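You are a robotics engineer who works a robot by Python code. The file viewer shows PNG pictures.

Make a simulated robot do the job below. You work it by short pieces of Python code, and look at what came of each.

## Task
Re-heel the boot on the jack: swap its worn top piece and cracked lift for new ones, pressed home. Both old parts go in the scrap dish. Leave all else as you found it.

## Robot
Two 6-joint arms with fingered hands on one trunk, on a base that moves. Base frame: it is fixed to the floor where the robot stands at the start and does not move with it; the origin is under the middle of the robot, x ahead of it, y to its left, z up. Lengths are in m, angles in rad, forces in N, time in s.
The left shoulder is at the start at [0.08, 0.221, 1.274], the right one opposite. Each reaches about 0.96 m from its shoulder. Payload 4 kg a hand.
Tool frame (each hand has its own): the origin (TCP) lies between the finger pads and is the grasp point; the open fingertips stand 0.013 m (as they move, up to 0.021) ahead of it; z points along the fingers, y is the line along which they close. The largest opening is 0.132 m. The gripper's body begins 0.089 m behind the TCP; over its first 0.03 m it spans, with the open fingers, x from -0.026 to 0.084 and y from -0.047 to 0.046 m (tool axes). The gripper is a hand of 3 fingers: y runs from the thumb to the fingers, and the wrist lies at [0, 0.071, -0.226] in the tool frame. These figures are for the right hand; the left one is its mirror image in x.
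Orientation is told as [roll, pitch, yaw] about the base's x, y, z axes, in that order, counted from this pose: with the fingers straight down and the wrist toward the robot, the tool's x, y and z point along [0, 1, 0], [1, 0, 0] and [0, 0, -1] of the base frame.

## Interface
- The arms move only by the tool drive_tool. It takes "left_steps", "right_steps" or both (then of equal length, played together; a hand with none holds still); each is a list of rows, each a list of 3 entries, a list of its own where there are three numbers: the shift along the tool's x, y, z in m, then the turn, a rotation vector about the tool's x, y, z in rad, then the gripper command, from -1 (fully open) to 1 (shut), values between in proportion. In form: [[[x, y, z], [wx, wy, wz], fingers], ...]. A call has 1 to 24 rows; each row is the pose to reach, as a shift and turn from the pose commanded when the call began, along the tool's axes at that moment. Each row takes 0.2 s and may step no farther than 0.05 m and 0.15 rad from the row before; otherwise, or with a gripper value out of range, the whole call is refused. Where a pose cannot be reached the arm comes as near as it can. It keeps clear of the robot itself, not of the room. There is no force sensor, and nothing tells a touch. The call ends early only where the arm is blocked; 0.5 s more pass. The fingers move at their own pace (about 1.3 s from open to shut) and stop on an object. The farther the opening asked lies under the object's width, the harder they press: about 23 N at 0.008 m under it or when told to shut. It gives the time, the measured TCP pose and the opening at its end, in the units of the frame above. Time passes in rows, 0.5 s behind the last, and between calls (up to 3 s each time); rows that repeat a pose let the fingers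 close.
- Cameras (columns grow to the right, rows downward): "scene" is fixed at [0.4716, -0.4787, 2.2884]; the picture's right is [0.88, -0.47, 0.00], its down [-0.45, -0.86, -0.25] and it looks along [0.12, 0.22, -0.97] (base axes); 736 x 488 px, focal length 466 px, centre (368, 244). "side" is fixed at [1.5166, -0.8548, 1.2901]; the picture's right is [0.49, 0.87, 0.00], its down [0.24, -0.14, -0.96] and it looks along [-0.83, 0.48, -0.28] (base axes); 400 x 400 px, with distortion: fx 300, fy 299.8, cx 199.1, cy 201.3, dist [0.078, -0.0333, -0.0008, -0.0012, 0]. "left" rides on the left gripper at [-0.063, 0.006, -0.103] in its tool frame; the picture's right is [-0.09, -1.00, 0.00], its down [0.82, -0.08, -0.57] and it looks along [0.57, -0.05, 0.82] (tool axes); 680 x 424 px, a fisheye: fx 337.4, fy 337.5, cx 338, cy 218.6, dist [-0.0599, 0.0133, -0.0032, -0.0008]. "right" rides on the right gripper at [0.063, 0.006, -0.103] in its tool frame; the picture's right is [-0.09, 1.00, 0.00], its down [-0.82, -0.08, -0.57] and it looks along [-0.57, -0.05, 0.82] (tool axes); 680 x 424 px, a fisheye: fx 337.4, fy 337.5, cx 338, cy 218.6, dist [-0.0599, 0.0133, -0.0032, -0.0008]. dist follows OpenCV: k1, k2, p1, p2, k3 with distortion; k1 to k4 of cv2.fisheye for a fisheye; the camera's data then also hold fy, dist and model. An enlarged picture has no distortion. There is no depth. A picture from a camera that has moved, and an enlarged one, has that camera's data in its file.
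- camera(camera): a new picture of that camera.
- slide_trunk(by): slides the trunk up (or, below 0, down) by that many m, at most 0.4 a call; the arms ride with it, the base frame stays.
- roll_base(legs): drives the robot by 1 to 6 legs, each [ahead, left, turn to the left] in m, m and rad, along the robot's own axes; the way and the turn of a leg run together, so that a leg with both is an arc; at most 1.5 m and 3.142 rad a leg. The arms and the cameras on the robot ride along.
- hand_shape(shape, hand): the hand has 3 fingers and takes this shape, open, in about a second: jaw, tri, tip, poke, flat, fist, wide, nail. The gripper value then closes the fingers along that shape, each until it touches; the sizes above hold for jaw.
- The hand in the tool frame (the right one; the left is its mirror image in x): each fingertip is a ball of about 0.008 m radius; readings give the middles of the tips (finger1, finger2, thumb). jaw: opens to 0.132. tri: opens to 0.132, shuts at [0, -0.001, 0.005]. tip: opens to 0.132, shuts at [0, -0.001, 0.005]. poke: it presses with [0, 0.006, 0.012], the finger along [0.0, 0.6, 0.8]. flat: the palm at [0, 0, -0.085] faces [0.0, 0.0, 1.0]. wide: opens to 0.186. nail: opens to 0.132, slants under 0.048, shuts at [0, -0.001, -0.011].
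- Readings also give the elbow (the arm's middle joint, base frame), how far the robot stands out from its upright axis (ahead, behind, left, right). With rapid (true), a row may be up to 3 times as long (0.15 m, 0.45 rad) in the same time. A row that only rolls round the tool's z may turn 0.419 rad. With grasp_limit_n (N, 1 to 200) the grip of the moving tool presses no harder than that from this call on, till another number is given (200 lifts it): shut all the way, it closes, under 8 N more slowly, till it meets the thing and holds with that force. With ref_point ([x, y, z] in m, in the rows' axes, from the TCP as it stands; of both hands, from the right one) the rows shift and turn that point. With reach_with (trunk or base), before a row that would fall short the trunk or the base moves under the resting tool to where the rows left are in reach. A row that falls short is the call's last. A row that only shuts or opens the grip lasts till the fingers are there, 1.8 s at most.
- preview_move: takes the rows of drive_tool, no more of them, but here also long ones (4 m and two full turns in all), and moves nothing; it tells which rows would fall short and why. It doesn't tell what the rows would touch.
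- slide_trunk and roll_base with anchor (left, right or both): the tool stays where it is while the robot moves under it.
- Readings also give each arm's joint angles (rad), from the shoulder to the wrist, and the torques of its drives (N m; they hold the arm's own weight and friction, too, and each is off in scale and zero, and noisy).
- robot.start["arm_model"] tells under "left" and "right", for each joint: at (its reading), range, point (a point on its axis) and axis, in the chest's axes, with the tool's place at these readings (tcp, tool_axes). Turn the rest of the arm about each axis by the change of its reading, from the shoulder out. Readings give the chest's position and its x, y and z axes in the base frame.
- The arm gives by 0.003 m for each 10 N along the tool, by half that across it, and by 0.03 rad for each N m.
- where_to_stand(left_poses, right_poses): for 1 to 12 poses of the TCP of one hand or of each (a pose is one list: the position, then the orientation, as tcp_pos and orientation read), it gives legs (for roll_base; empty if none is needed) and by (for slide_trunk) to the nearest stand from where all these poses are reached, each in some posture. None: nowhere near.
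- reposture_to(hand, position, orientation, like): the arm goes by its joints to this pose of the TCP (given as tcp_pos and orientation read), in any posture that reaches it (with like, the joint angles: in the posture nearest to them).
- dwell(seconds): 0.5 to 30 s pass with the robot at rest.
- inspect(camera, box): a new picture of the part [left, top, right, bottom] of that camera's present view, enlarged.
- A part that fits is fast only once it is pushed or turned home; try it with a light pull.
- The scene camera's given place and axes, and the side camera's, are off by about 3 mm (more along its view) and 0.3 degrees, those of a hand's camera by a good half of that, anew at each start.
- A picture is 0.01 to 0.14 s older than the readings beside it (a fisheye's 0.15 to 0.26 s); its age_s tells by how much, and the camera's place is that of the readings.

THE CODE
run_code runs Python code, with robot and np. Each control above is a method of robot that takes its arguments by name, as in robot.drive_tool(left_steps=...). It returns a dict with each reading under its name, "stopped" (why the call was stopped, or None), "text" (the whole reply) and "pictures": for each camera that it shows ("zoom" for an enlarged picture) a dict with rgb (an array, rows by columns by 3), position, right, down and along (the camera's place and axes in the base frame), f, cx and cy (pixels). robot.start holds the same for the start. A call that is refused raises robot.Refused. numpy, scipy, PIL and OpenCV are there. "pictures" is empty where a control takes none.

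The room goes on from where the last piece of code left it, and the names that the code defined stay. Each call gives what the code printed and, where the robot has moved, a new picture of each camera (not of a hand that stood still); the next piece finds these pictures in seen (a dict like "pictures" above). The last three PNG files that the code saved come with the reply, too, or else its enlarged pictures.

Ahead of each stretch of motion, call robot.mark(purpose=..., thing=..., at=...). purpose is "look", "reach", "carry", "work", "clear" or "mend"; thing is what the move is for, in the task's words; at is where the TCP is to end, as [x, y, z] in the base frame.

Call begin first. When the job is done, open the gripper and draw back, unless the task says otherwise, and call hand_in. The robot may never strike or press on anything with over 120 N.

Request:
begin()

```text
The code runs in /workdir/runs/start0.
clock: 0.0
left_tcp_pos: [0.5322, 0.6858, 0.8827]
left_orientation: [0.376, -0.341, -0.066]
left_finger_gap: 0.1319
left_shape: jaw
left_fingertips: [[-0.0118, 0.0735, 0.0048], [0.0128, 0.0741, 0.0047], [0.0006, -0.0752, 0.0045]]
left_joint angles: [0.716, 0.649, 0.0, 1.354, -0.531, -2.012, -0.82]
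left_joint torques: [0.24, 20.43, 0.51, 3.46, 0.01, 0.02, 0.2]
left_elbow: [0.2718, 0.3896, 0.9968]
right_tcp_pos: [0.2363, -0.2442, 1.3282]
right_orientation: [-0.002, 0.002, 0.0]
right_finger_gap: 0.132
right_shape: jaw
right_fingertips: [[0.0122, 0.0737, 0.0045], [-0.0117, 0.0743, 0.0048], [0.0, -0.0753, 0.0046]]
right_joint angles: [0.11, 1.398, 0.0, 2.311, 0.073, 1.88, -0.061]
right_joint torques: [-0.45, 15.96, 0.28, -5.69, -0.14, -0.48, -0.16]
right_elbow: [0.4546, -0.2606, 1.2487]
trunk travel left (down, up): [-0.526, 0.314]
robot x, y, heading: [-0.0041, -0.0013, 0.006]
stands out: [0.616, 0.29, 0.706, 0.315]
chest position: [0.0034, 0.0011, 1.2738]
chest axes: [[1.0, 0.0, -0.0029], [0.0, 1.0, -0.0009], [0.0029, 0.0009, 1.0]]
at 0 s; pictures: scene, right, left, side
```

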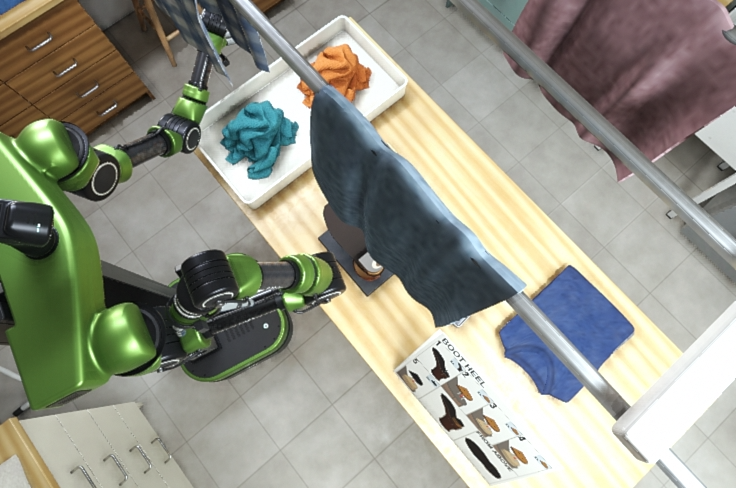

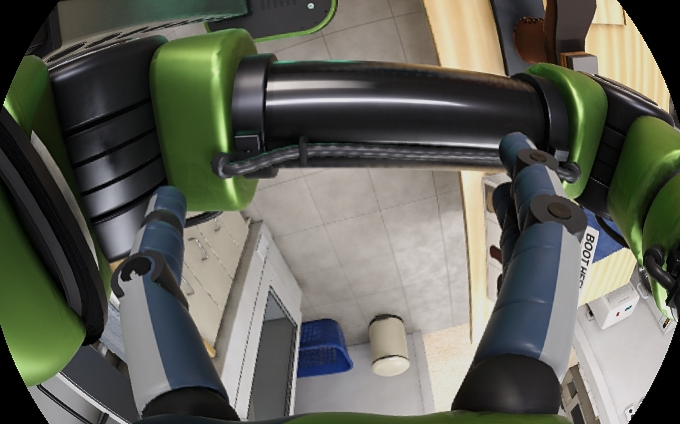

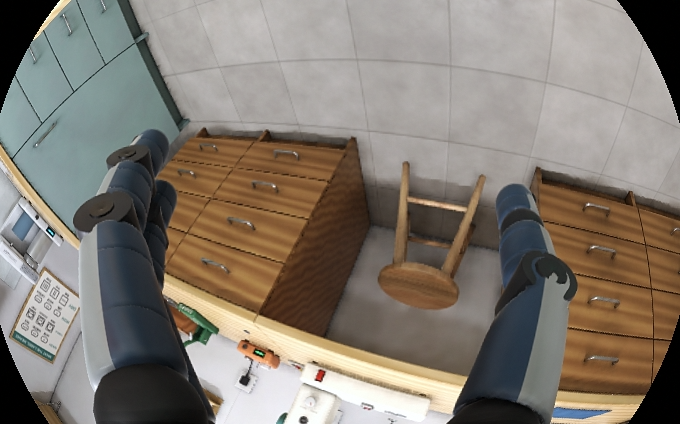

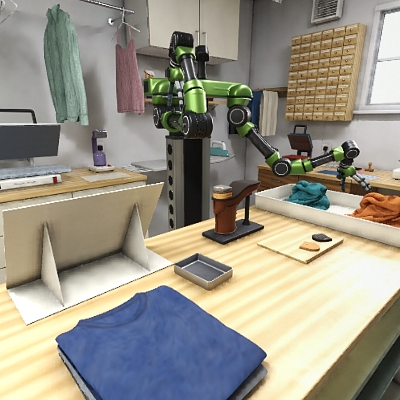

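```python
from PIL import Image
import cv2
def save(p,name):
    Image.fromarray(p['rgb']).save(name)
r=robot.inspect(camera='scene',box=[385,320,565,488]); save(r['pictures']['zoom'],'card.png')
r=robot.inspect(camera='side',box=[190,165,280,255]); save(r['pictures']['zoom'],'boot.png')
r=robot.inspect(camera='side',box=[250,210,350,280]); save(r['pictures']['zoom'],'parts.png')
print(r['text'])
print(robot.start.keys())
print(robot.start['arm_model'])
```

```text
4.08 times; it has an f, cx and cy of its own
dict_keys(['stopped', 'text', 'clock', 'left_tcp_pos', 'left_orientation', 'left_finger_gap', 'left_shape', 'left_fingertips', 'left_joint angles', 'left_joint torques', 'left_elbow', 'right_tcp_pos', 'right_orientation', 'right_finger_gap', 'right_shape', 'right_fingertips', 'right_joint angles', 'right_joint torques', 'right_elbow', 'trunk travel left (down, up)', 'robot x, y, heading', 'stands out', 'chest position', 'chest axes', 'pictures', 'arm_model'])
{'left': {'at': [0.71576, 0.64909, 0.0, 1.3549, -0.52988, -2.01271, -0.8203], 'range': [[-1.8675, 1.8675], [-1.15192, 2.16421], [0.0, 0.0], [0.03491, 2.56563], [-2.86234, 2.86234], [-2.00713, 2.00713], [-3.00197, 3.00197]], 'point': [[0.076, 0.2196, 0.1042], [0.0763, 0.2197, 0.0006], [0.1279, 0.2644, -0.0889], [0.271, 0.3885, -0.2745], [0.3579, 0.4641, -0.2627], [0.5169, 0.6025, -0.1645], [0.4929, 0.6239, -0.2266]], 'axis': [[-0.0029, -0.0009, 1.0], [0.6562, -0.7546, 0.0012], [0.0, 0.0, 0.0], [0.6562, -0.7546, 0.0012], [-0.6837, -0.5952, -0.4223], [0.7276, -0.5115, -0.4571], [0.3431, -0.3057, 0.8882]], 'slides': [False, False, False, False, False, False, False], 'tcp': [0.5272, 0.685, -0.3858], 'tool_axes': [[-0.0618, 0.9362, 0.3461], [0.9385, -0.0635, 0.3394], [0.3397, 0.3458, -0.8747]]}, 'right': {'at': [0.10926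, 1.39818, 0.0, 2.31169, 0.07348, 1.8792, -0.06161], 'range': [[-1.8675, 1.8675], [-1.15192, 2.16421], [0.0, 0.0], [0.03491, 2.56563], [-2.86234, 2.86234], [-2.00713, 2.00713], [-3.00197, 3.00197]], 'point': [[0.076, -0.2221, 0.1038], [0.0763, -0.222, 0.0002], [0.1866, -0.2341, -0.0189], [0.4501, -0.263, -0.0259], [0.423, -0.2601, 0.0867], [0.2981, -0.2467, 0.2824], [0.2533, -0.2466, 0.2286]], 'axis': [[0.0029, 0.0009, -1.0], [-0.109, -0.994, -0.0012], [0.0, 0.0, 0.0], [-0.109, -0.994, -0.0012], [-0.5373, 0.0579, 0.8414], [-0.0472, -0.9981, 0.0385], [-0.6392, 0.0006, -0.7691]], 'slides': [False, False, False, False, False, False, False], 'tcp': [0.2284, -0.2465, 0.0565], 'tool_axes': [[-0.0001, 1.0, 0.0008], [1.0, 0.0001, 0.0047], [0.0047, 0.0008, -1.0]]}}
at 0 s; pictures: card.png, boot.png, parts.png
```

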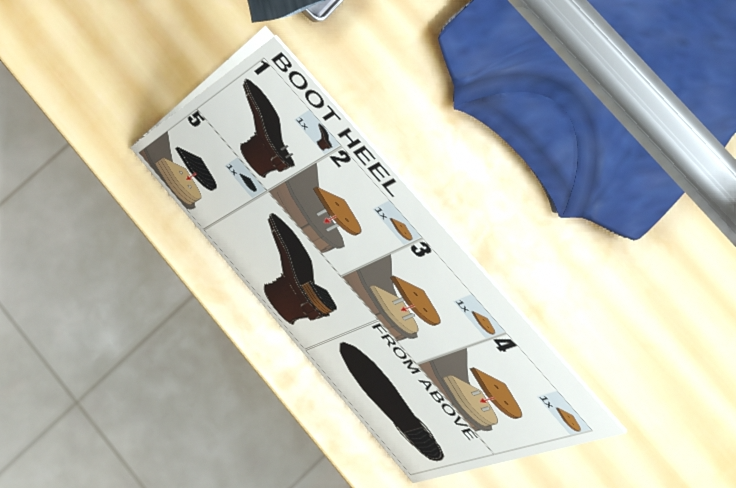

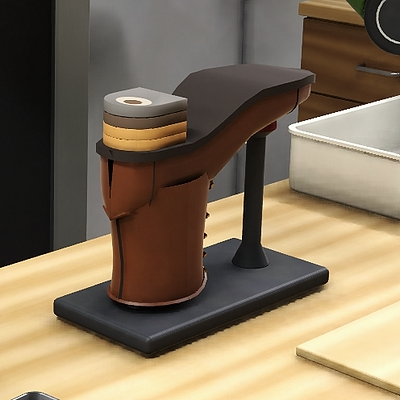

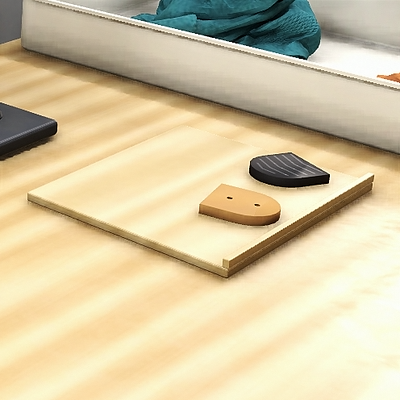

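```python
def zoom(cam,box,name=None,up=1):
    r=robot.inspect(camera=cam,box=list(box)); p=r['pictures']['zoom']
    if name:
        im=Image.fromarray(p['rgb'])
        if up!=1: im=im.resize((int(im.width*up),int(im.height*up)),Image.LANCZOS)
        im.save(name)
    return p
p=zoom('scene',[395,325,505,420],'card1.png',1.5)
p=zoom('scene',[440,380,560,488],'card2.png',1.5)
p=zoom('side',[205,175,245,215],'heel.png',2)
print({k:v for k,v in p.items() if k!='rgb'})
```

```text
{'position': array([ 1.5166, -0.8548,  1.2901]), 'right': array([0.4946, 0.8691, 0.    ]), 'down': array([ 0.2415, -0.1374, -0.9606]), 'along': array([-0.8349,  0.4751, -0.2779]), 'f': 3001.3, 'cx': -58.9, 'cy': 263.1, 'age_s': 0.034}
at 0 s; pictures: card1.png, card2.png, heel.png
```

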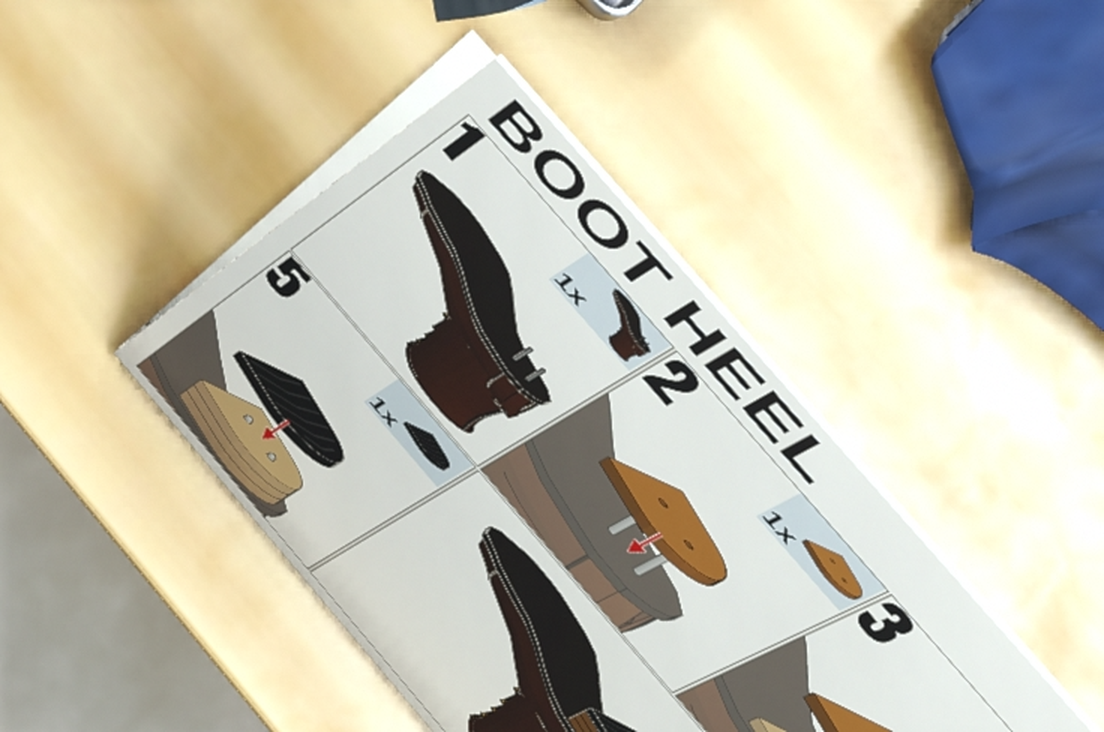

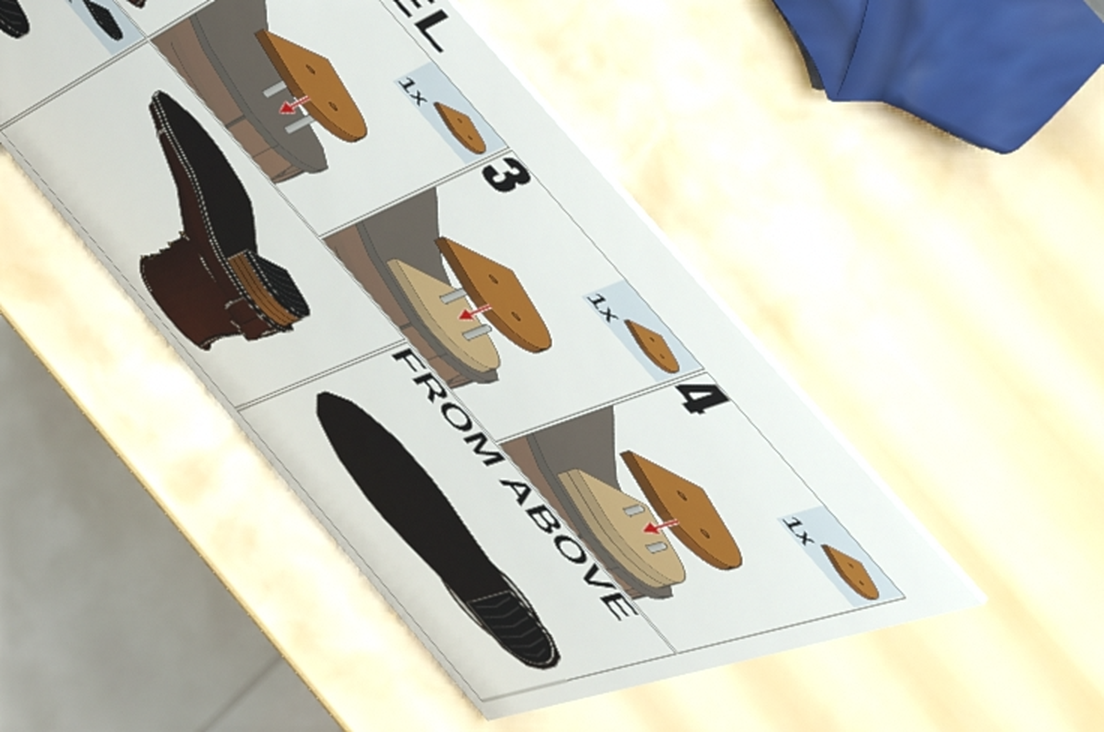

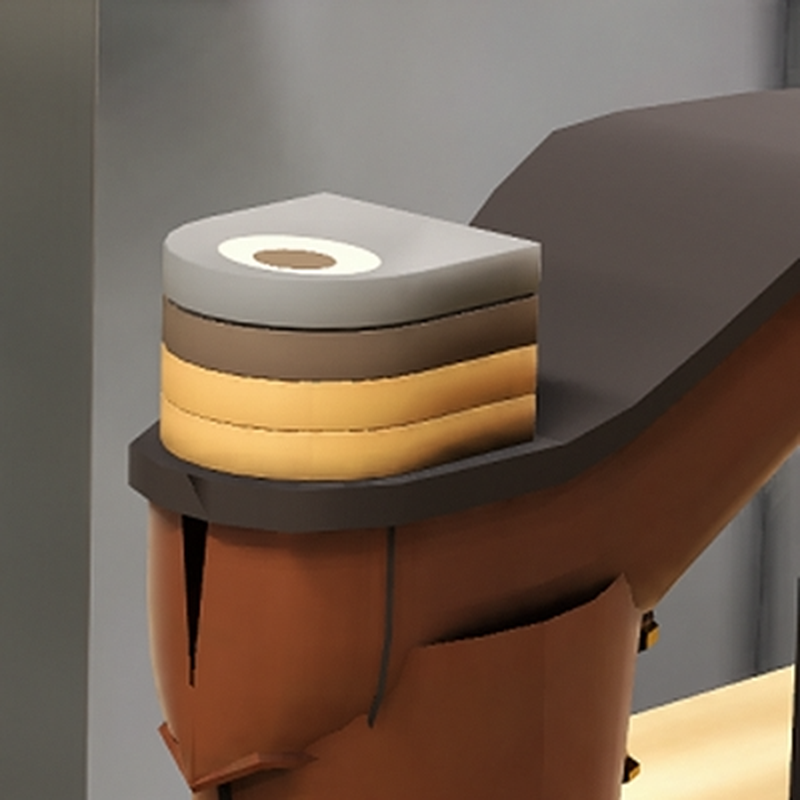

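```python
Z={}
Z['sc_heel']=zoom('scene',[330,235,410,300],'a.png',1.5)
Z['sc_wide']=zoom('scene',[300,180,500,340],'b.png',1.5)
Z['sd_dish']=zoom('side',[165,235,245,305],'c.png',2)
Z['sd_heel']=zoom('side',[205,175,245,215])
for k,p in Z.items(): print(k,p['rgb'].shape,{k:v for k,v in p.items() if k!='rgb'})
```

```text
sc_heel (488, 736, 3) {'position': array([ 0.4716, -0.4787,  2.2884]), 'right': array([ 0.8844, -0.4667,  0.    ]), 'down': array([-0.4521, -0.8568, -0.2479]), 'along': array([ 0.1157,  0.2192, -0.9688]), 'f': 3500.7, 'cx': 353.0, 'cy': 67.6, 'age_s': 0.02}
sc_wide (488, 736, 3) {'position': array([ 0.4716, -0.4787,  2.2884]), 'right': array([ 0.8844, -0.4667,  0.    ]), 'down': array([-0.4521, -0.8568, -0.2479]), 'along': array([ 0.1157,  0.2192, -0.9688]), 'f': 1422.2, 'cx': 270.4, 'cy': 195.2, 'age_s': 0.02}
sd_dish (400, 400, 3) {'position': array([ 1.5166, -0.8548,  1.2901]), 'right': array([0.4946, 0.8691, 0.    ]), 'down': array([ 0.2415, -0.1374, -0.9606]), 'along': array([-0.8349,  0.4751, -0.2779]), 'f': 1503.6, 'cx': 170.2, 'cy': -142.6, 'age_s': 0.034}
sd_heel (400, 400, 3) {'position': array([ 1.5166, -0.8548,  1.2901]), 'right': array([0.4946, 0.8691, 0.    ]), 'down': array([ 0.2415, -0.1374, -0.9606]), 'along': array([-0.8349,  0.4751, -0.2779]), 'f': 3001.3, 'cx': -58.9, 'cy': 263.1, 'age_s': 0.034}
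at 0 s; pictures: a.png, b.png, c.png
```

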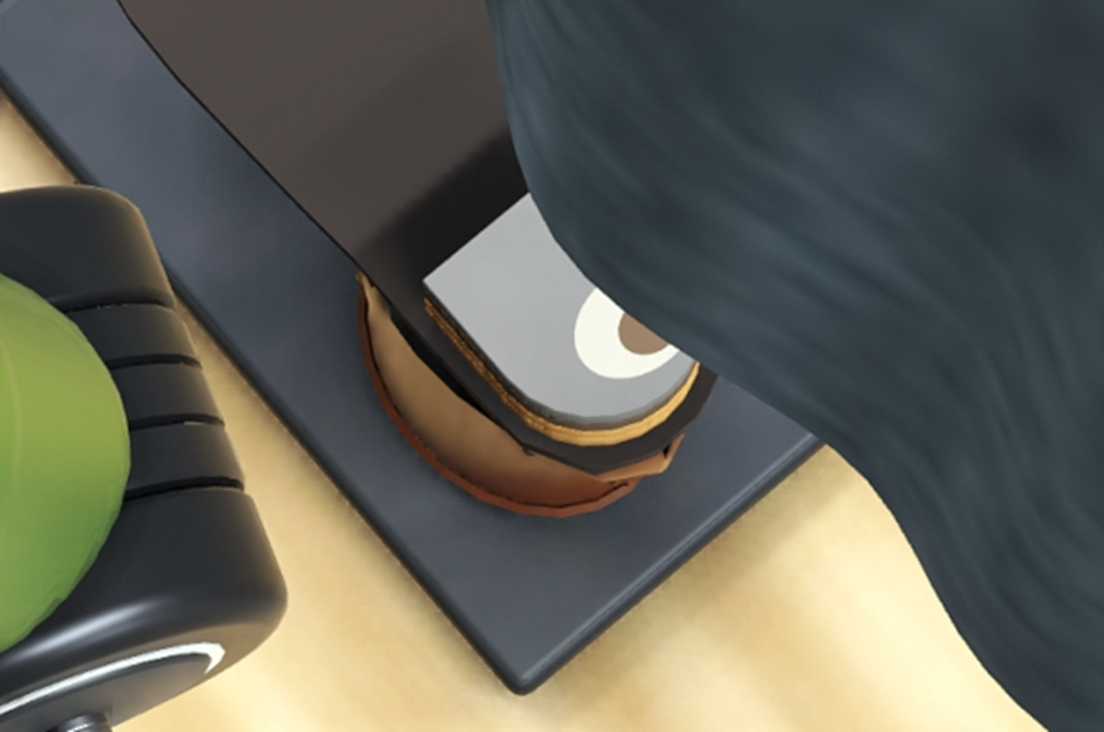

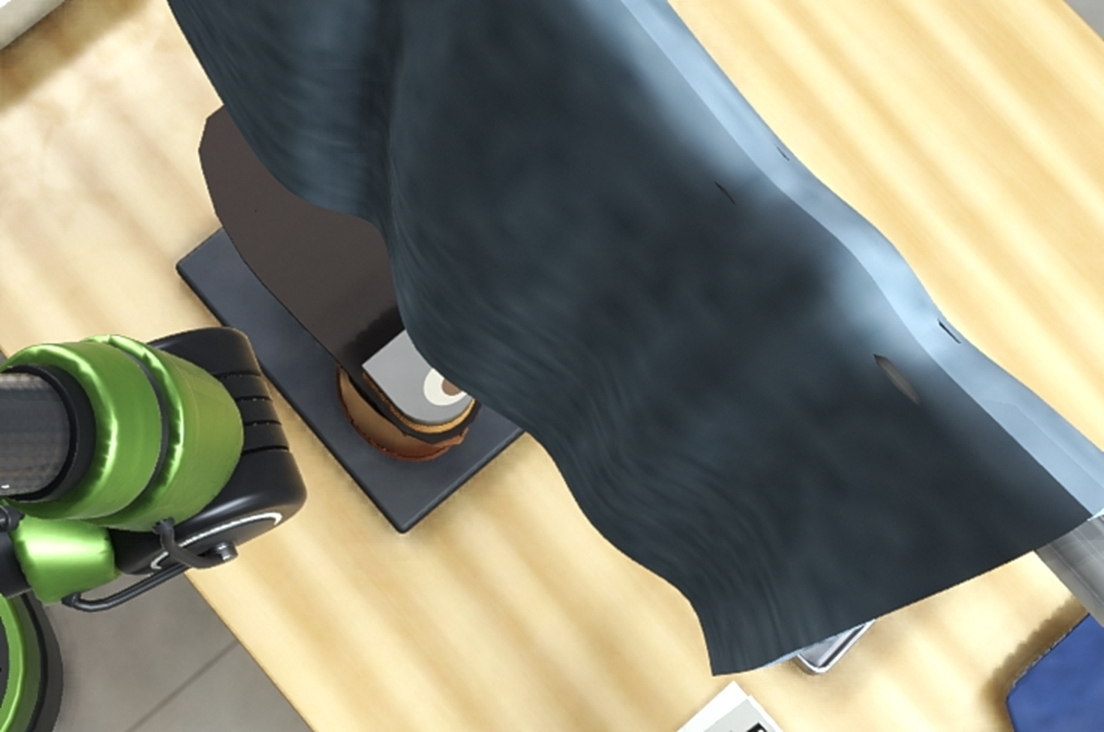

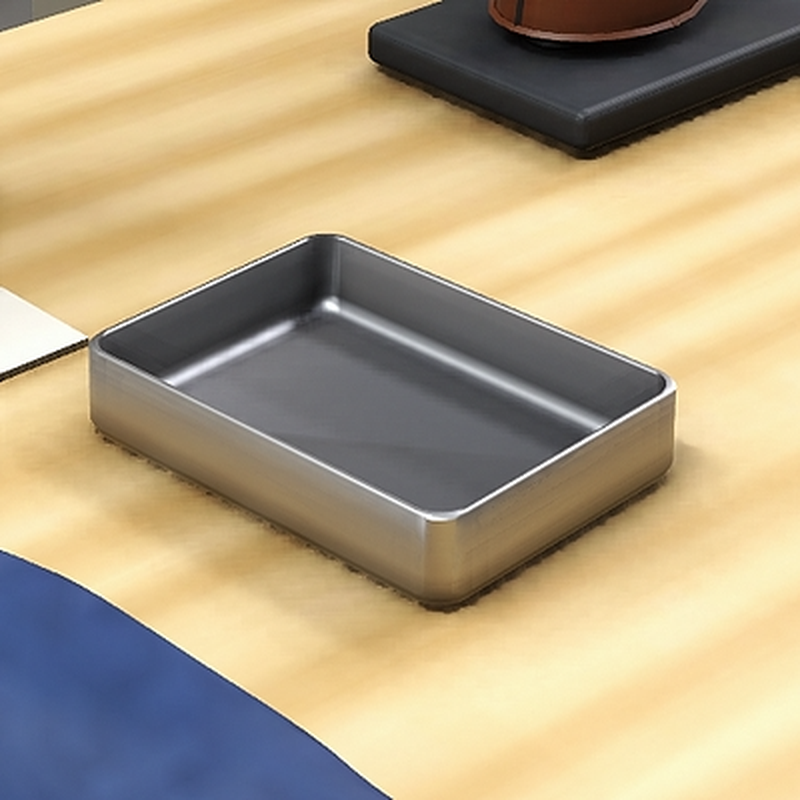

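```python
def ray(p,u,v):
    d=p['along']+p['right']*(u-p['cx'])/p['f']+p['down']*(v-p['cy'])/p['f']
    return np.array(p['position']),d/np.linalg.norm(d)
def tri(*rays):
    A=np.zeros((3,3));b=np.zeros(3)
    for o,d in rays:
        M=np.eye(3)-np.outer(d,d);A+=M;b+=M@o
    x=np.linalg.solve(A,b)
    return x,[float(np.linalg.norm((np.eye(3)-np.outer(d,d))@(x-o))) for o,d in rays]
def onz(r,z):
    o,d=r; return o+d*(z-o[2])/d[2]
def proj(p,X):
    X=np.asarray(X)-p['position']; z=X@p['along']
    return np.stack([p['cx']+p['f']*(X@p['right'])/z,p['cy']+p['f']*(X@p['down'])/z],-1)
np.set_printoptions(precision=4,suppress=True)
print('heel corner',tri(ray(Z['sc_heel'],424/1.5,281/1.5),ray(Z['sd_heel'],325/2,193/2)))
print('jack corner top',tri(ray(Z['sc_heel'],523/1.5,683/1.5),ray(Z['sd_dish'],371/2,29/2)))
print('wear centre',tri(ray(Z['sc_heel'],648/1.5,325/1.5),ray(Z['sd_heel'],295/2,259/2)))
print('dish corner',tri(ray(Z['sc_wide'],815/1.5,672/1.5),ray(Z['sd_dish'],90/2,340/2)))
Z['sd_parts']=zoom('side',[250,210,350,280])
Z['sd_parts2']=zoom('side',[295,222,337,264],'c.png',2)
print(robot.start['pictures']['side'].keys())
```

```text
heel corner (array([ 0.5777, -0.2223,  1.0304]), [9.00738495880608e-05, 9.007384958798333e-05])
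jack corner top (array([ 0.5648, -0.2983,  0.8426]), [0.0009160476944160959, 0.000916047694416103])
wear centre (array([ 0.621 , -0.2577,  1.0307]), [0.00014350900679476557, 0.00014350900679485051])
dish corner (array([ 0.7617, -0.5117,  0.8534]), [0.0009907924343816466, 0.0009907924343818075])
dict_keys(['position', 'right', 'down', 'along', 'f', 'cx', 'cy', 'fy', 'dist', 'model', 'age_s', 'rgb'])
at 0 s; pictures: c.png
```

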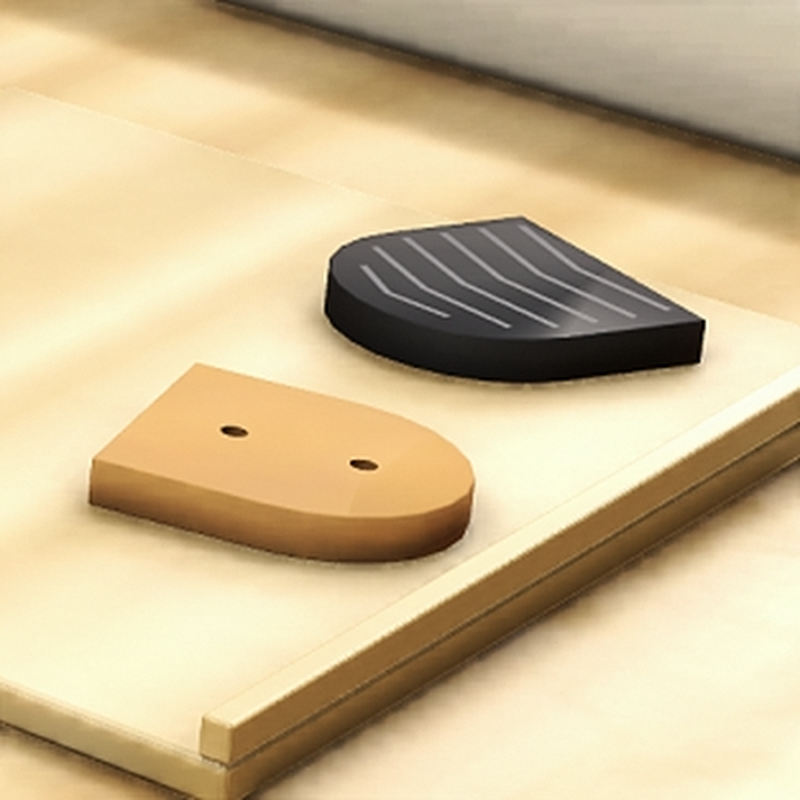

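```python
def height_at(p,u,v,xy):
    o,d=ray(p,u,v); t=(np.array(xy)-o[:2])@d[:2]/(d[:2]@d[:2]); return (o+t*d)
H=1.0305
c1=onz(ray(Z['sd_heel'],325/2,193/2),H); c2=onz(ray(Z['sd_heel'],541/2,243/2),H)
print('heel corners',c1,c2,np.linalg.norm(c1-c2),np.degrees(np.arctan2(*(c2-c1)[[1,0]])))
for v in (243,293,343,393,440): print(v,height_at(Z['sd_heel'],539/2,v/2,c2[:2]))
for uv in [(424,281),(528,193),(480,349),(510,384),(545,408),(590,417),(640,407),(675,385),(692,362)]:
    print(uv,onz(ray(Z['sc_heel'],uv[0]/1.5,uv[1]/1.5),H))
print('jack')
j=onz(ray(Z['sd_dish'],583/2,116/2),0.8426); print(j,height_at(Z['sd_dish'],585/2,158/2,j[:2]))
print('dish')
for uv in [(90,340),(325,234),(677,383),(437,520)]: print(onz(ray(Z['sd_dish'],uv[0]/2,uv[1]/2),0.8534))
j=onz(ray(Z['sd_dish'],437/2,520/2),0.8534);print(height_at(Z['sd_dish'],437/2,610/2,j[:2]))
```

```text
heel corners [ 0.5782 -0.2227  1.0305] [ 0.6326 -0.2108  1.0305] 0.05567867407480542 12.322854566460721
243 [ 0.6324 -0.2111  1.0305]
293 [ 0.6325 -0.2109  1.0209]
343 [ 0.6327 -0.2106  1.0113]
393 [ 0.6329 -0.2104  1.0017]
440 [ 0.633  -0.2102  0.9925]
(424, 281) [ 0.5777 -0.2222  1.0305]
(528, 193) [ 0.6106 -0.2145  1.0305]
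(480, 349) [ 0.582  -0.2437  1.0305]
(510, 384) [ 0.5844 -0.2548  1.0305]
(545, 408) [ 0.5892 -0.264   1.0305]
(590, 417) [ 0.5978 -0.2711  1.0305]
(640, 407) [ 0.6098 -0.2746  1.0305]
(675, 385) [ 0.6199 -0.2738  1.0305]
(692, 362) [ 0.6263 -0.2707  1.0305]
jack
[ 0.676  -0.2741  0.8426] [ 0.6766 -0.2732  0.8259]
dish
[ 0.7615 -0.5127  0.8534]
[ 0.7335 -0.415   0.8534]
[ 0.8715 -0.3732  0.8534]
[ 0.901  -0.4743  0.8534]
[ 0.9011 -0.4741  0.8256]
at 0 s; pictures: none, as the robot has not moved
```

```python
p=Z['sd_parts2']
b=onz(ray(Z['sd_parts'],227,278),0.8257); print('board corner',b, height_at(p,226/2,768/2,b[:2]),height_at(p,226/2,724/2,b[:2]))
for zz in (0.841,0.843):
    print(zz)
    for n,uv in dict(l1=(92,459),l2=(195,363),h1=(234,431),h2=(364,464),t1=(523,217),t2=(705,319)).items():
        print(n,onz(ray(p,uv[0]/2,uv[1]/2),zz))
l1=onz(ray(p,46,459/2),0.843);print(height_at(p,45,503/2,l1[:2]))
l1=onz(ray(p,705/2,319/2),0.843);print(height_at(p,701/2,362/2,l1[:2]))
for uv in [(28,197),(185,127),(373,178),(227,268)]: print(onz(ray(Z['sd_parts'],*uv),0.8335))
Z['sd_up']=zoom('side',[100,0,400,300],'a.png',2)
```

```text
board corner [ 0.9251 -0.1225  0.8257] [ 0.9251 -0.1224  0.8331] [ 0.9245 -0.1229  0.8411]
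0.841
l1 [ 0.8378 -0.0605  0.841 ]
l2 [ 0.8162 -0.0091  0.841 ]
h1 [ 0.8421 -0.0276  0.841 ]
h2 [ 0.8643 -0.0183  0.841 ]
t1 [0.7973 0.108  0.841 ]
t2 [0.8508 0.095  0.841 ]
0.843
l1 [ 0.8408 -0.064   0.843 ]
l2 [ 0.8193 -0.0129  0.843 ]
h1 [ 0.8451 -0.0313  0.843 ]
h2 [ 0.8672 -0.0221  0.843 ]
t1 [0.8005 0.1037 0.843 ]
t2 [0.8538 0.0908 0.843 ]
[ 0.8411 -0.0637  0.8342]
[0.854  0.091  0.8339]
[ 0.7397 -0.17    0.8335]
[0.6841 0.086  0.8335]
[0.8657 0.1377 0.8335]
[ 0.9234 -0.1217  0.8335]
at 0 s; pictures: a.png
```

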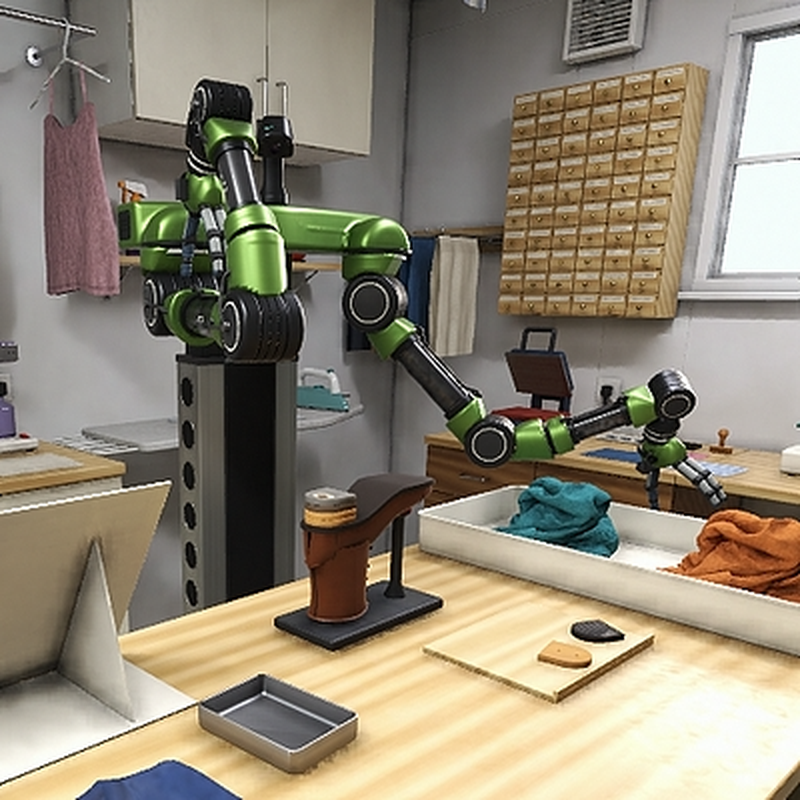

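```python
S=robot.start['pictures']['scene']
print('table near edge',[onz(ray(S,*uv),0.825) for uv in [(196,148),(255,227),(320,304),(400,402),(470,487)]])
print('table far',[onz(ray(S,*uv),0.825) for uv in [(410,78),(560,232),(680,352)]])
print('tub',[onz(ray(S,*uv),0.90) for uv in [(197,120),(252,205),(408,82),(345,15)]])
print('base',[onz(ray(S,*uv),0.2) for uv in [(292,325),(280,355),(235,373),(190,378),(270,295)]])
print('card',[onz(ray(S,*uv),0.83) for uv in [(396,371),(438,328)]])
zoom('scene',[130,0,430,220],'a.png',1.5)
zoom('scene',[100,220,400,440],'b.png',1.5)
from scipy.spatial.transform import Rotation as Rot
R0=np.array([[0,1,0],[1,0,0],[0,0,-1.]]).T
def ori2R(o): return Rot.from_euler('xyz',o).as_matrix()@R0
def R2ori(R): return Rot.from_matrix(R@R0.T).as_euler('xyz')
print(ori2R(robot.start['left_orientation']).T)
AM=robot.start['arm_model']
def fk(q,side='right',pts=False):
    m=AM[side]; R=np.eye(3); t=np.zeros(3); P=[]
    for i in range(7):
        a=np.array(m['axis'][i]); p=np.array(m['point'][i])
        P.append(R@p+t)
        if np.linalg.norm(a)<0.5: continue
        Ri=Rot.from_rotvec(a/np.linalg.norm(a)*(q[i]-m['at'][i])).as_matrix()
        t=R@(p-Ri@p)+t; R=R@Ri
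    out=(R@np.array(m['tcp'])+t, R@np.array(m['tool_axes']).T)
    return out+(np.array(P),) if pts else out
from scipy.optimize import least_squares
idx=[0,1,3,4,5,6]
def ik(pos,R,q0,chest,side='right',hd=0.):
    C=Rot.from_euler('z',hd).as_matrix()
    pc=C.T@(np.array(pos)-chest); Rc=C.T@R
    rg=np.array(AM[side]['range'])[idx]
    def f(x):
        q=np.zeros(7); q[idx]=x; p,Rr=fk(q,side)
        return np.r_[p-pc,0.3*Rot.from_matrix(Rr@Rc.T).as_rotvec()]
    s=least_squares(f,np.clip(np.array(q0)[idx],rg[:,0]+1e-3,rg[:,1]-1e-3),bounds=(rg[:,0],rg[:,1]))
    q=np.zeros(7); q[idx]=s.x
    return q,np.linalg.norm(s.fun)
def Ry(deg): return ori2R([0,0,np.radians(deg)])
poses={'heelW':([0.611,-0.245,1.04],-167.7),'heelL':([0.611,-0.245,1.04],-77.7),'heelLup':([0.611,-0.245,1.10],-77.7),'dish':([0.817,-0.444,0.87],-150),'lift':([0.856,-0.027,0.853],-67.3),'top':([0.82,0.069,0.853],-103.6)}
for ch in ([0.15,0.1,1.274],[0.2,0.1,1.35],[0.22,0.12,1.40]):
    print(ch)
    for n,(p,y) in poses.items():
        for q0 in ([0,0.8,0,1.2,2.3,1.5,0],[0,0.8,0,1.2,-2.3,1.5,0],[0,0.8,0,1.2,0.5,-1.5,2],[0,0.8,0,1.2,-0.5,-1.5,-2]):
            q,e=ik(p,Ry(y),q0,np.array(ch))
            if e<1e-3: print('  ',n,q.round(2),'elbow',(fk(q,pts=True)[2][3]+ch).round(2))
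```

```text
table near edge [array([0.2843, 0.4266, 0.825 ]), array([0.3464, 0.0756, 0.825 ]), array([ 0.4226, -0.2491,  0.825 ]), array([ 0.5039, -0.6221,  0.825 ]), array([ 0.5696, -0.9177,  0.825 ])]
table far [array([1.0637, 0.3226, 0.825 ]), array([ 1.2189, -0.4041,  0.825 ]), array([ 1.3311, -0.8944,  0.825 ])]
tub [array([0.3357, 0.4719, 0.9   ]), array([0.3742, 0.1173, 0.9   ]), array([1.02  , 0.2713, 0.9   ]), array([0.9537, 0.608 , 0.9   ])]
base [array([ 0.2508, -0.1765,  0.2   ]), array([ 0.1489, -0.2688,  0.2   ]), array([-0.0551, -0.2466,  0.2   ]), array([-0.2349, -0.1752,  0.2   ]), array([ 0.2208, -0.0099,  0.2   ])]
card [array([ 0.5359, -0.5381,  0.83  ]), array([ 0.712 , -0.4862,  0.83  ])]
[[-0.0612  0.9362  0.3461]
 [ 0.9404 -0.0622  0.3344]
 [ 0.3346  0.3459 -0.8766]]
[0.15, 0.1, 1.274]
   dish [ 0.59  0.81  0.    1.02 -2.53  1.5  -1.06] elbow [ 0.47 -0.29  1.04]
   dish [ 0.59  0.81  0.    1.02  0.62 -1.5   2.08] elbow [ 0.47 -0.29  1.04]
   lift [-0.05  0.88  0.    0.84 -2.45  1.91 -1.75] elbow [ 0.54 -0.11  1.07]
   lift [-0.04  0.88  0.    0.84  0.69 -1.91  1.39] elbow [ 0.54 -0.11  1.07]
   lift [-0.05  0.88  0.    0.84 -2.45  1.91 -1.75] elbow [ 0.54 -0.11  1.07]
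   top [-0.21  0.64  0.    1.28 -2.52  1.57 -1.01] elbow [ 0.48 -0.07  1.  ]
   top [-0.21  0.64  0.    1.28  0.62 -1.57  2.13] elbow [ 0.48 -0.07  1.  ]
[0.2, 0.1, 1.35]
   heelW [ 0.48  0.16  0.    2.46 -2.67  2.01 -0.36] elbow [ 0.36 -0.17  0.99]
   heelW [ 0.48  0.16  0.    2.47  0.47 -2.01  2.78] elbow [ 0.36 -0.17  0.99]
   dish [ 0.64  0.64  0.    1.11 -2.51  1.46 -1.14] elbow [ 0.48 -0.27  1.07]
   dish [ 0.64  0.64  0.    1.11  0.63 -1.46  2.  ] elbow [ 0.48 -0.27  1.07]
   lift [-0.05  0.67  0.    1.   -2.46  1.87 -1.77] elbow [ 0.54 -0.11  1.08]
   lift [-0.05  0.67  0.    1.    0.68 -1.87  1.37] elbow [ 0.54 -0.11  1.08]
   lift [-0.05  0.67  0.    1.   -2.46  1.87 -1.77] elbow [ 0.54 -0.11  1.08]
   top [-0.23  0.46  0.    1.36 -2.53  1.48 -1.05] elbow [ 0.47 -0.08  1.03]
   top [-0.23  0.46  0.    1.36  0.61 -1.48  2.09] elbow [ 0.47 -0.08  1.03]
[0.22, 0.12, 1.4]
   heelW [ 0.57  0.02  0.    2.43 -2.65  1.88 -0.49] elbow [ 0.33 -0.13  1.03]
   heelW [ 0.57  0.02  0.    2.43  0.5  -1.88  2.65] elbow [ 0.33 -0.13  1.03]
   dish [ 0.69  0.63  0.    0.98 -2.48  1.38 -1.27] elbow [ 0.49 -0.26  1.12]
   dish [ 0.69  0.63  0.    0.98  0.66 -1.38  1.88] elbow [ 0.49 -0.26  1.12]
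   lift [-0.02  0.6   0.    0.97 -2.48  1.82 -1.86] elbow [ 0.54 -0.1   1.11]
   lift [-0.02  0.6   0.    0.97  0.66 -1.82  1.28] elbow [ 0.54 -0.1   1.11]
   lift [-0.02  0.6   0.    0.97 -2.48  1.82 -1.86] elbow [ 0.54 -0.1   1.11]
   top [-0.2   0.37  0.    1.34 -2.51  1.41 -1.14] elbow [ 0.47 -0.07  1.07]
   top [-0.2   0.37  0.    1.34  0.63 -1.42  2.  ] elbow [ 0.47 -0.07  1.07]
at 0 s; pictures: a.png, b.png
```

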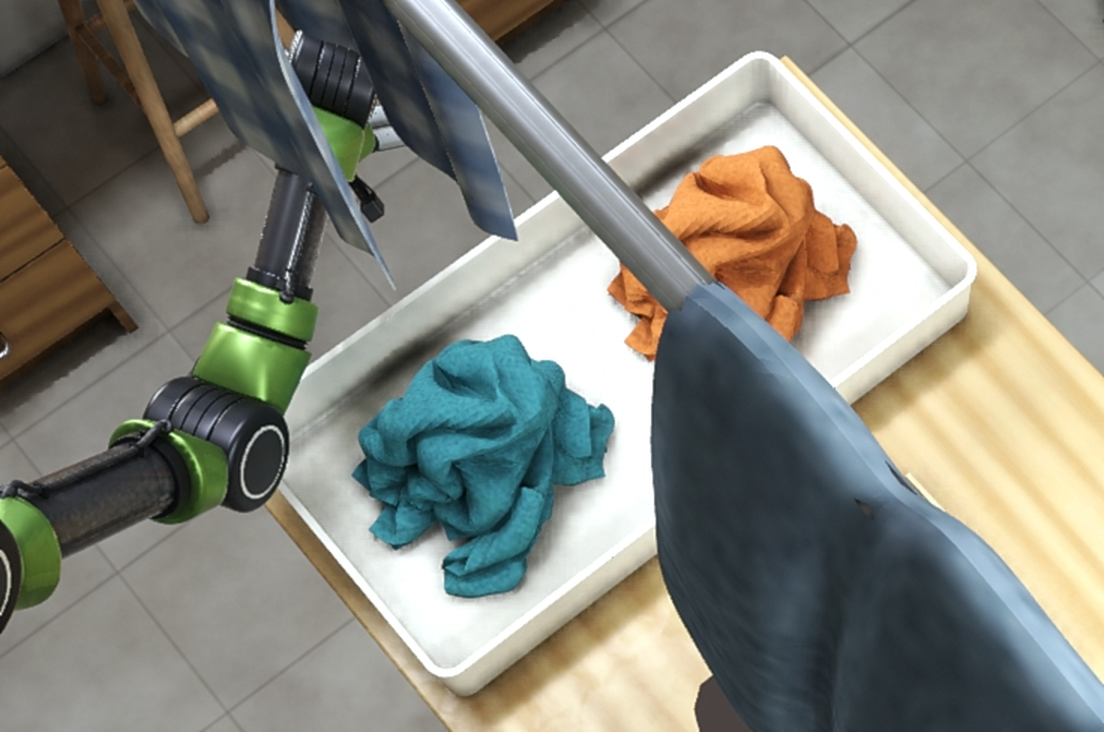

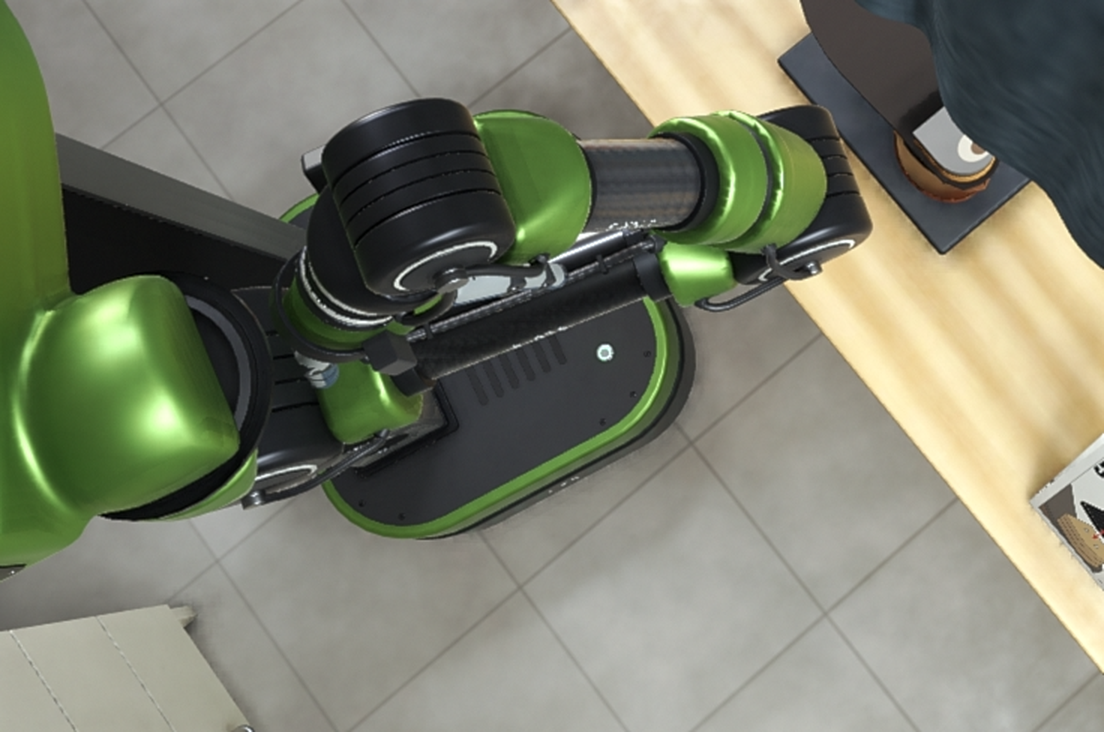

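```python
zoom('side',[300,290,400,400],'a.png',2)
zoom('right',[380,0,680,424],'b.png',1.5)
print('desk',[onz(ray(S,*uv),0.0) for uv in [(155,97),(85,133),(172,63),(135,30)]])
print('cab',[onz(ray(S,*uv),0.0) for uv in [(192,487),(146,405)]])
rg=np.array(AM['right']['range'])
def marg(q): return min(np.min((q-rg[:,0])[idx]),np.min((rg[:,1]-q)[idx]))
poses={'heelW':([0.611,-0.245,1.04],-167.7),'heelWup':([0.611,-0.245,1.08],-167.7),'heelL':([0.611,-0.245,1.04],-77.7),'heelLup':([0.611,-0.245,1.08],-77.7),'dish':([0.817,-0.444,0.87],-150),'lift':([0.856,-0.027,0.853],-67.3),'top':([0.82,0.069,0.853],-103.6)}
import itertools
for sx,sy in [(0.2,-0.1),(0.25,-0.1),(0.3,-0.1),(0.25,-0.18),(0.25,0.0)]:
  for sz in (1.27,1.35,1.43,1.50,1.57):
    ch=np.array([sx-0.076,sy+0.222,sz]); s=''
    for n,(p,y) in poses.items():
        q,e=ik(p,Ry(y),[0,0.6,0,1.2,0.5,-1.5,2],ch)
        s+=f' {n}:'+(f'{q[3]:.2f}/{q[5]:.2f}' if e<1e-3 else '  --  ')
    print(sx,sy,sz,s)
```

```text
desk [array([0.0971, 1.3262, 0.    ]), array([-0.3168,  1.2981,  0.    ]), array([0.2603, 1.4828, 0.    ]), array([0.1538, 1.7845, 0.    ])]
cab [array([-0.474 , -0.5853,  0.    ]), array([-0.5299, -0.1628,  0.    ])]
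0.2 -0.1 1.27  heelW:  --   heelWup:  --   heelL:  --   heelLup:  --   dish:0.75/-1.40 lift:0.57/-1.83 top:1.17/-1.56
0.2 -0.1 1.35  heelW:2.22/-1.92 heelWup:  --   heelL:  --   heelLup:  --   dish:0.35/-1.15 lift:  --   top:0.98/-1.39
0.2 -0.1 1.43  heelW:2.14/-1.70 heelWup:2.19/-1.81 heelL:  --   heelLup:  --   dish:  --   lift:  --   top:0.63/-1.17
0.2 -0.1 1.5  heelW:2.03/-1.51 heelWup:2.10/-1.62 heelL:  --   heelLup:  --   dish:  --   lift:  --   top:  --  
0.2 -0.1 1.57  heelW:1.88/-1.32 heelWup:1.97/-1.43 heelL:  --   heelLup:  --   dish:  --   lift:  --   top:  --  
0.25 -0.1 1.27  heelW:  --   heelWup:  --   heelL:  --   heelLup:  --   dish:1.07/-1.55 lift:1.03/-2.00 top:1.42/-1.64
0.25 -0.1 1.35  heelW:2.36/-1.98 heelWup:  --   heelL:  --   heelLup:  --   dish:0.88/-1.38 lift:0.81/-1.83 top:1.26/-1.48
0.25 -0.1 1.43  heelW:2.27/-1.75 heelWup:2.33/-1.87 heelL:  --   heelLup:  --   dish:0.47/-1.13 lift:  --   top:1.02/-1.29
0.25 -0.1 1.5  heelW:2.16/-1.55 heelWup:2.23/-1.66 heelL:  --   heelLup:  --   dish:  --   lift:  --   top:0.66/-1.08
0.25 -0.1 1.57  heelW:2.00/-1.35 heelWup:2.09/-1.46 heelL:  --   heelLup:  --   dish:  --   lift:  --   top:  --  
0.3 -0.1 1.27  heelW:  --   heelWup:  --   heelL:  --   heelLup:  --   dish:1.29/-1.66 lift:  --   top:1.63/-1.70
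0.3 -0.1 1.35  heelW:  --   heelWup:  --   heelL:  --   heelLup:  --   dish:1.14/-1.50 lift:1.15/-1.94 top:1.48/-1.53
0.3 -0.1 1.43  heelW:2.40/-1.79 heelWup:2.45/-1.92 heelL:  --   heelLup:  --   dish:0.88/-1.31 lift:0.88/-1.75 top:1.27/-1.35
0.3 -0.1 1.5  heelW:2.27/-1.58 heelWup:2.35/-1.70 heelL:  --   heelLup:  --   dish:0.40/-1.05 lift:0.34/-1.46 top:1.01/-1.17
0.3 -0.1 1.57  heelW:2.11/-1.38 heelWup:2.20/-1.49 heelL:  --   heelLup:  --   dish:  --   lift:  --   top:0.55/-0.94
0.25 -0.18 1.27  heelW:  --   heelWup:  --   heelL:  --   heelLup:  --   dish:1.32/-1.58 lift:0.99/-1.91 top:1.32/-1.54
0.25 -0.18 1.35  heelW:2.46/-1.97 heelWup:  --   heelL:  --   heelLup:  --   dish:1.17/-1.42 lift:0.76/-1.73 top:1.16/-1.37
0.25 -0.18 1.43  heelW:2.36/-1.70 heelWup:2.42/-1.83 heelL:  --   heelLup:  --   dish:0.92/-1.22 lift:  --   top:0.89/-1.17
0.25 -0.18 1.5  heelW:2.24/-1.47 heelWup:2.31/-1.60 heelL:  --   heelLup:  --   dish:0.50/-0.99 lift:  --   top:0.38/-0.90
0.25 -0.18 1.57  heelW:2.08/-1.27 heelWup:2.17/-1.38 heelL:  --   heelLup:  --   dish:  --   lift:  --   top:  --  
0.25 0.0 1.27  heelW:  --   heelWup:  --   heelL:  --   heelLup:  --   dish:0.39/-1.35 lift:  --   top:1.46/-1.76
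0.25 0.0 1.35  heelW:2.18/-1.99 heelWup:  --   heelL:  --   heelLup:  --   dish:  --   lift:0.75/-1.90 top:1.30/-1.60
0.25 0.0 1.43  heelW:2.10/-1.79 heelWup:2.15/-1.89 heelL:  --   heelLup:  --   dish:  --   lift:  --   top:1.07/-1.42
0.25 0.0 1.5  heelW:1.99/-1.62 heelWup:2.05/-1.72 heelL:  --   heelLup:  --   dish:  --   lift:  --   top:0.75/-1.22
0.25 0.0 1.57  heelW:1.84/-1.45 heelWup:1.93/-1.55 heelL:  --   heelLup:  --   dish:  --   lift:  --   top:  --
at 0 s; pictures: a.png, b.png
```

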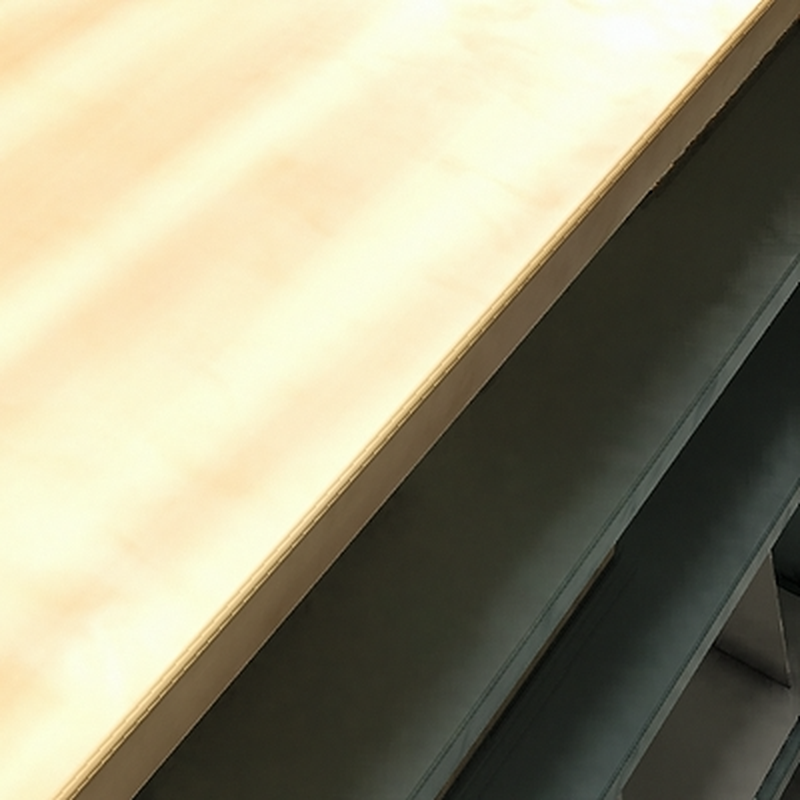

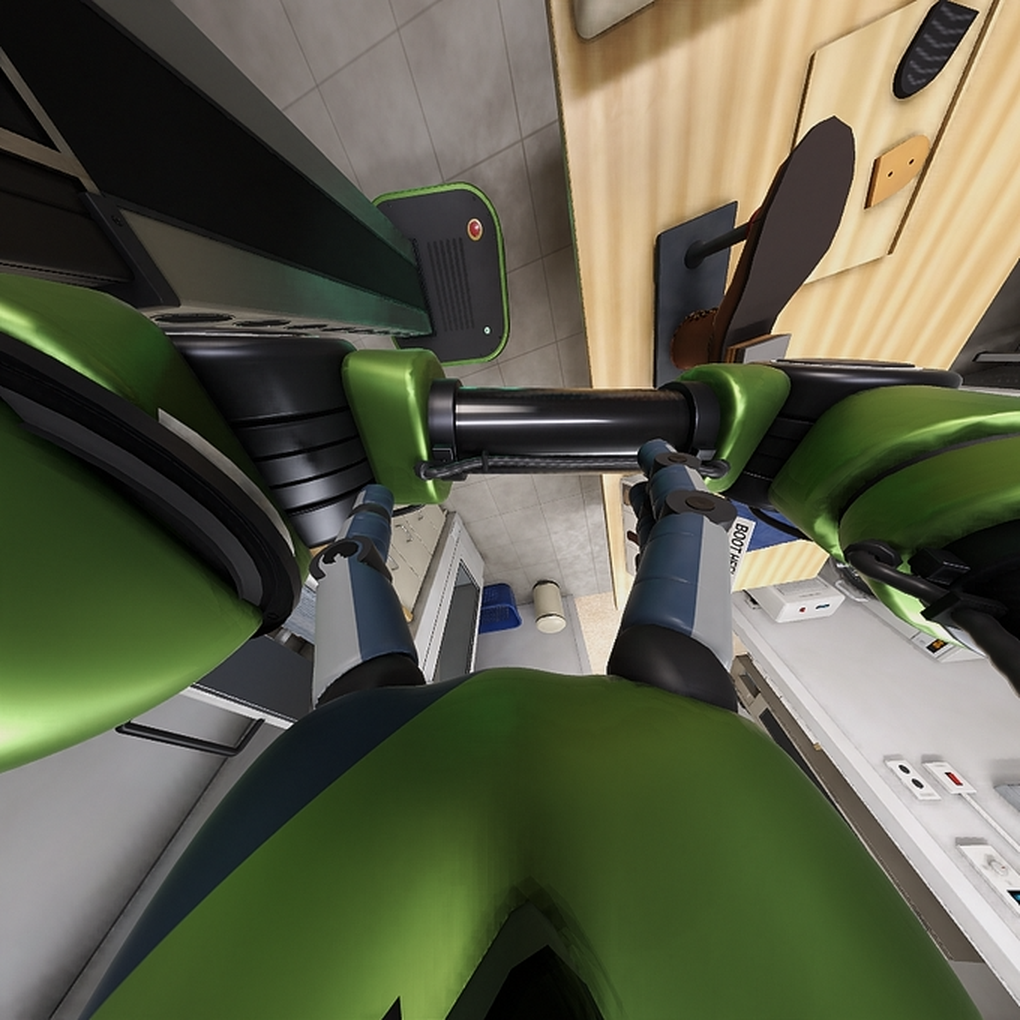

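```python
def P(p,y): return list(p)+[0,0,float(np.radians((y+180)%360-180))]
hw=P([0.611,-0.245,1.04],192.3); lf=P([0.856,-0.027,0.853],-67.3); tp=P([0.82,0.069,0.853],166.4); ds=P([0.817,-0.444,0.88],200)
hl=P([0.611,-0.245,1.04],-77.7); tl=P([0.82,0.069,0.853],-103.6)
for nm,ps in dict(all=[hw,lf,tp,ds],a=[hw,lf,ds],b=[hl,tl],c=[hw,tp],d=[hw,ds],e=[hw,lf,ds,hl,tl]).items():
    r=robot.where_to_stand(right_poses=ps); print(nm,r['text'])
for nm,ps in dict(a=[P([0.611,-0.245,1.04],102.3),P([0.82,0.069,0.853],76.4)],b=[hw,tp],c=[hw,lf]).items():
    r=robot.where_to_stand(left_poses=ps); print('L',nm,r['text'])
pz=zoom('side',[300,290,400,400])
n=np.array([np.cos(np.radians(12.3)),np.sin(np.radians(12.3)),0])
e=onz(ray(pz,400/2,410/2),0.825); print('edge',e,e@n)
for inset in (0.0,0.03,0.06):
    o=[]
    for uv in [(400,455),(600,565),(625,565),(700,660),(790,690),(790,760)]:
        a,d=ray(pz,uv[0]/2,uv[1]/2); t=(e@n-inset-a@n)/(d@n); o.append((a+t*d)[2])
    print(inset,np.round(o,3))
print(onz(ray(pz,790/2,690/2),0),onz(ray(pz,720/2,650/2),0))
```

```text
all legs: [[0.3, 0.075, 0.0], [0.0, 0.0, 0.524]]
by: 0.2
a legs: [[0.3, 0.075, 0.0], [0.0, 0.0, 0.524]]
by: 0.2
b legs: None
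by: None
c legs: [[0.225, 0.15, 0.0]]
by: 0.1
d legs: [[0.225, -0.15, 0.0]]
by: 0.1
e legs: None
by: None
L a legs: [[0.15, 0.0, 0.0], [0.0, 0.0, -0.262]]
by: 0.0
L b legs: [[0.225, -0.15, 0.0]]
by: 0.1
L c legs: [[0.375, -0.225, 0.0]]
by: 0.2
edge [ 1.2092 -0.3257  0.825 ] 1.1121027190092352
0.0 [0.806 0.613 0.589 0.428 0.246 0.161]
0.03 [ 0.728  0.505  0.477  0.29   0.079 -0.019]
0.06 [ 0.651  0.397  0.365  0.153 -0.089 -0.2  ]
[0.9603 0.6091 0.    ] [0.9183 0.601  0.    ]
at 0 s; pictures: scene, side, 028_zoom.png
```

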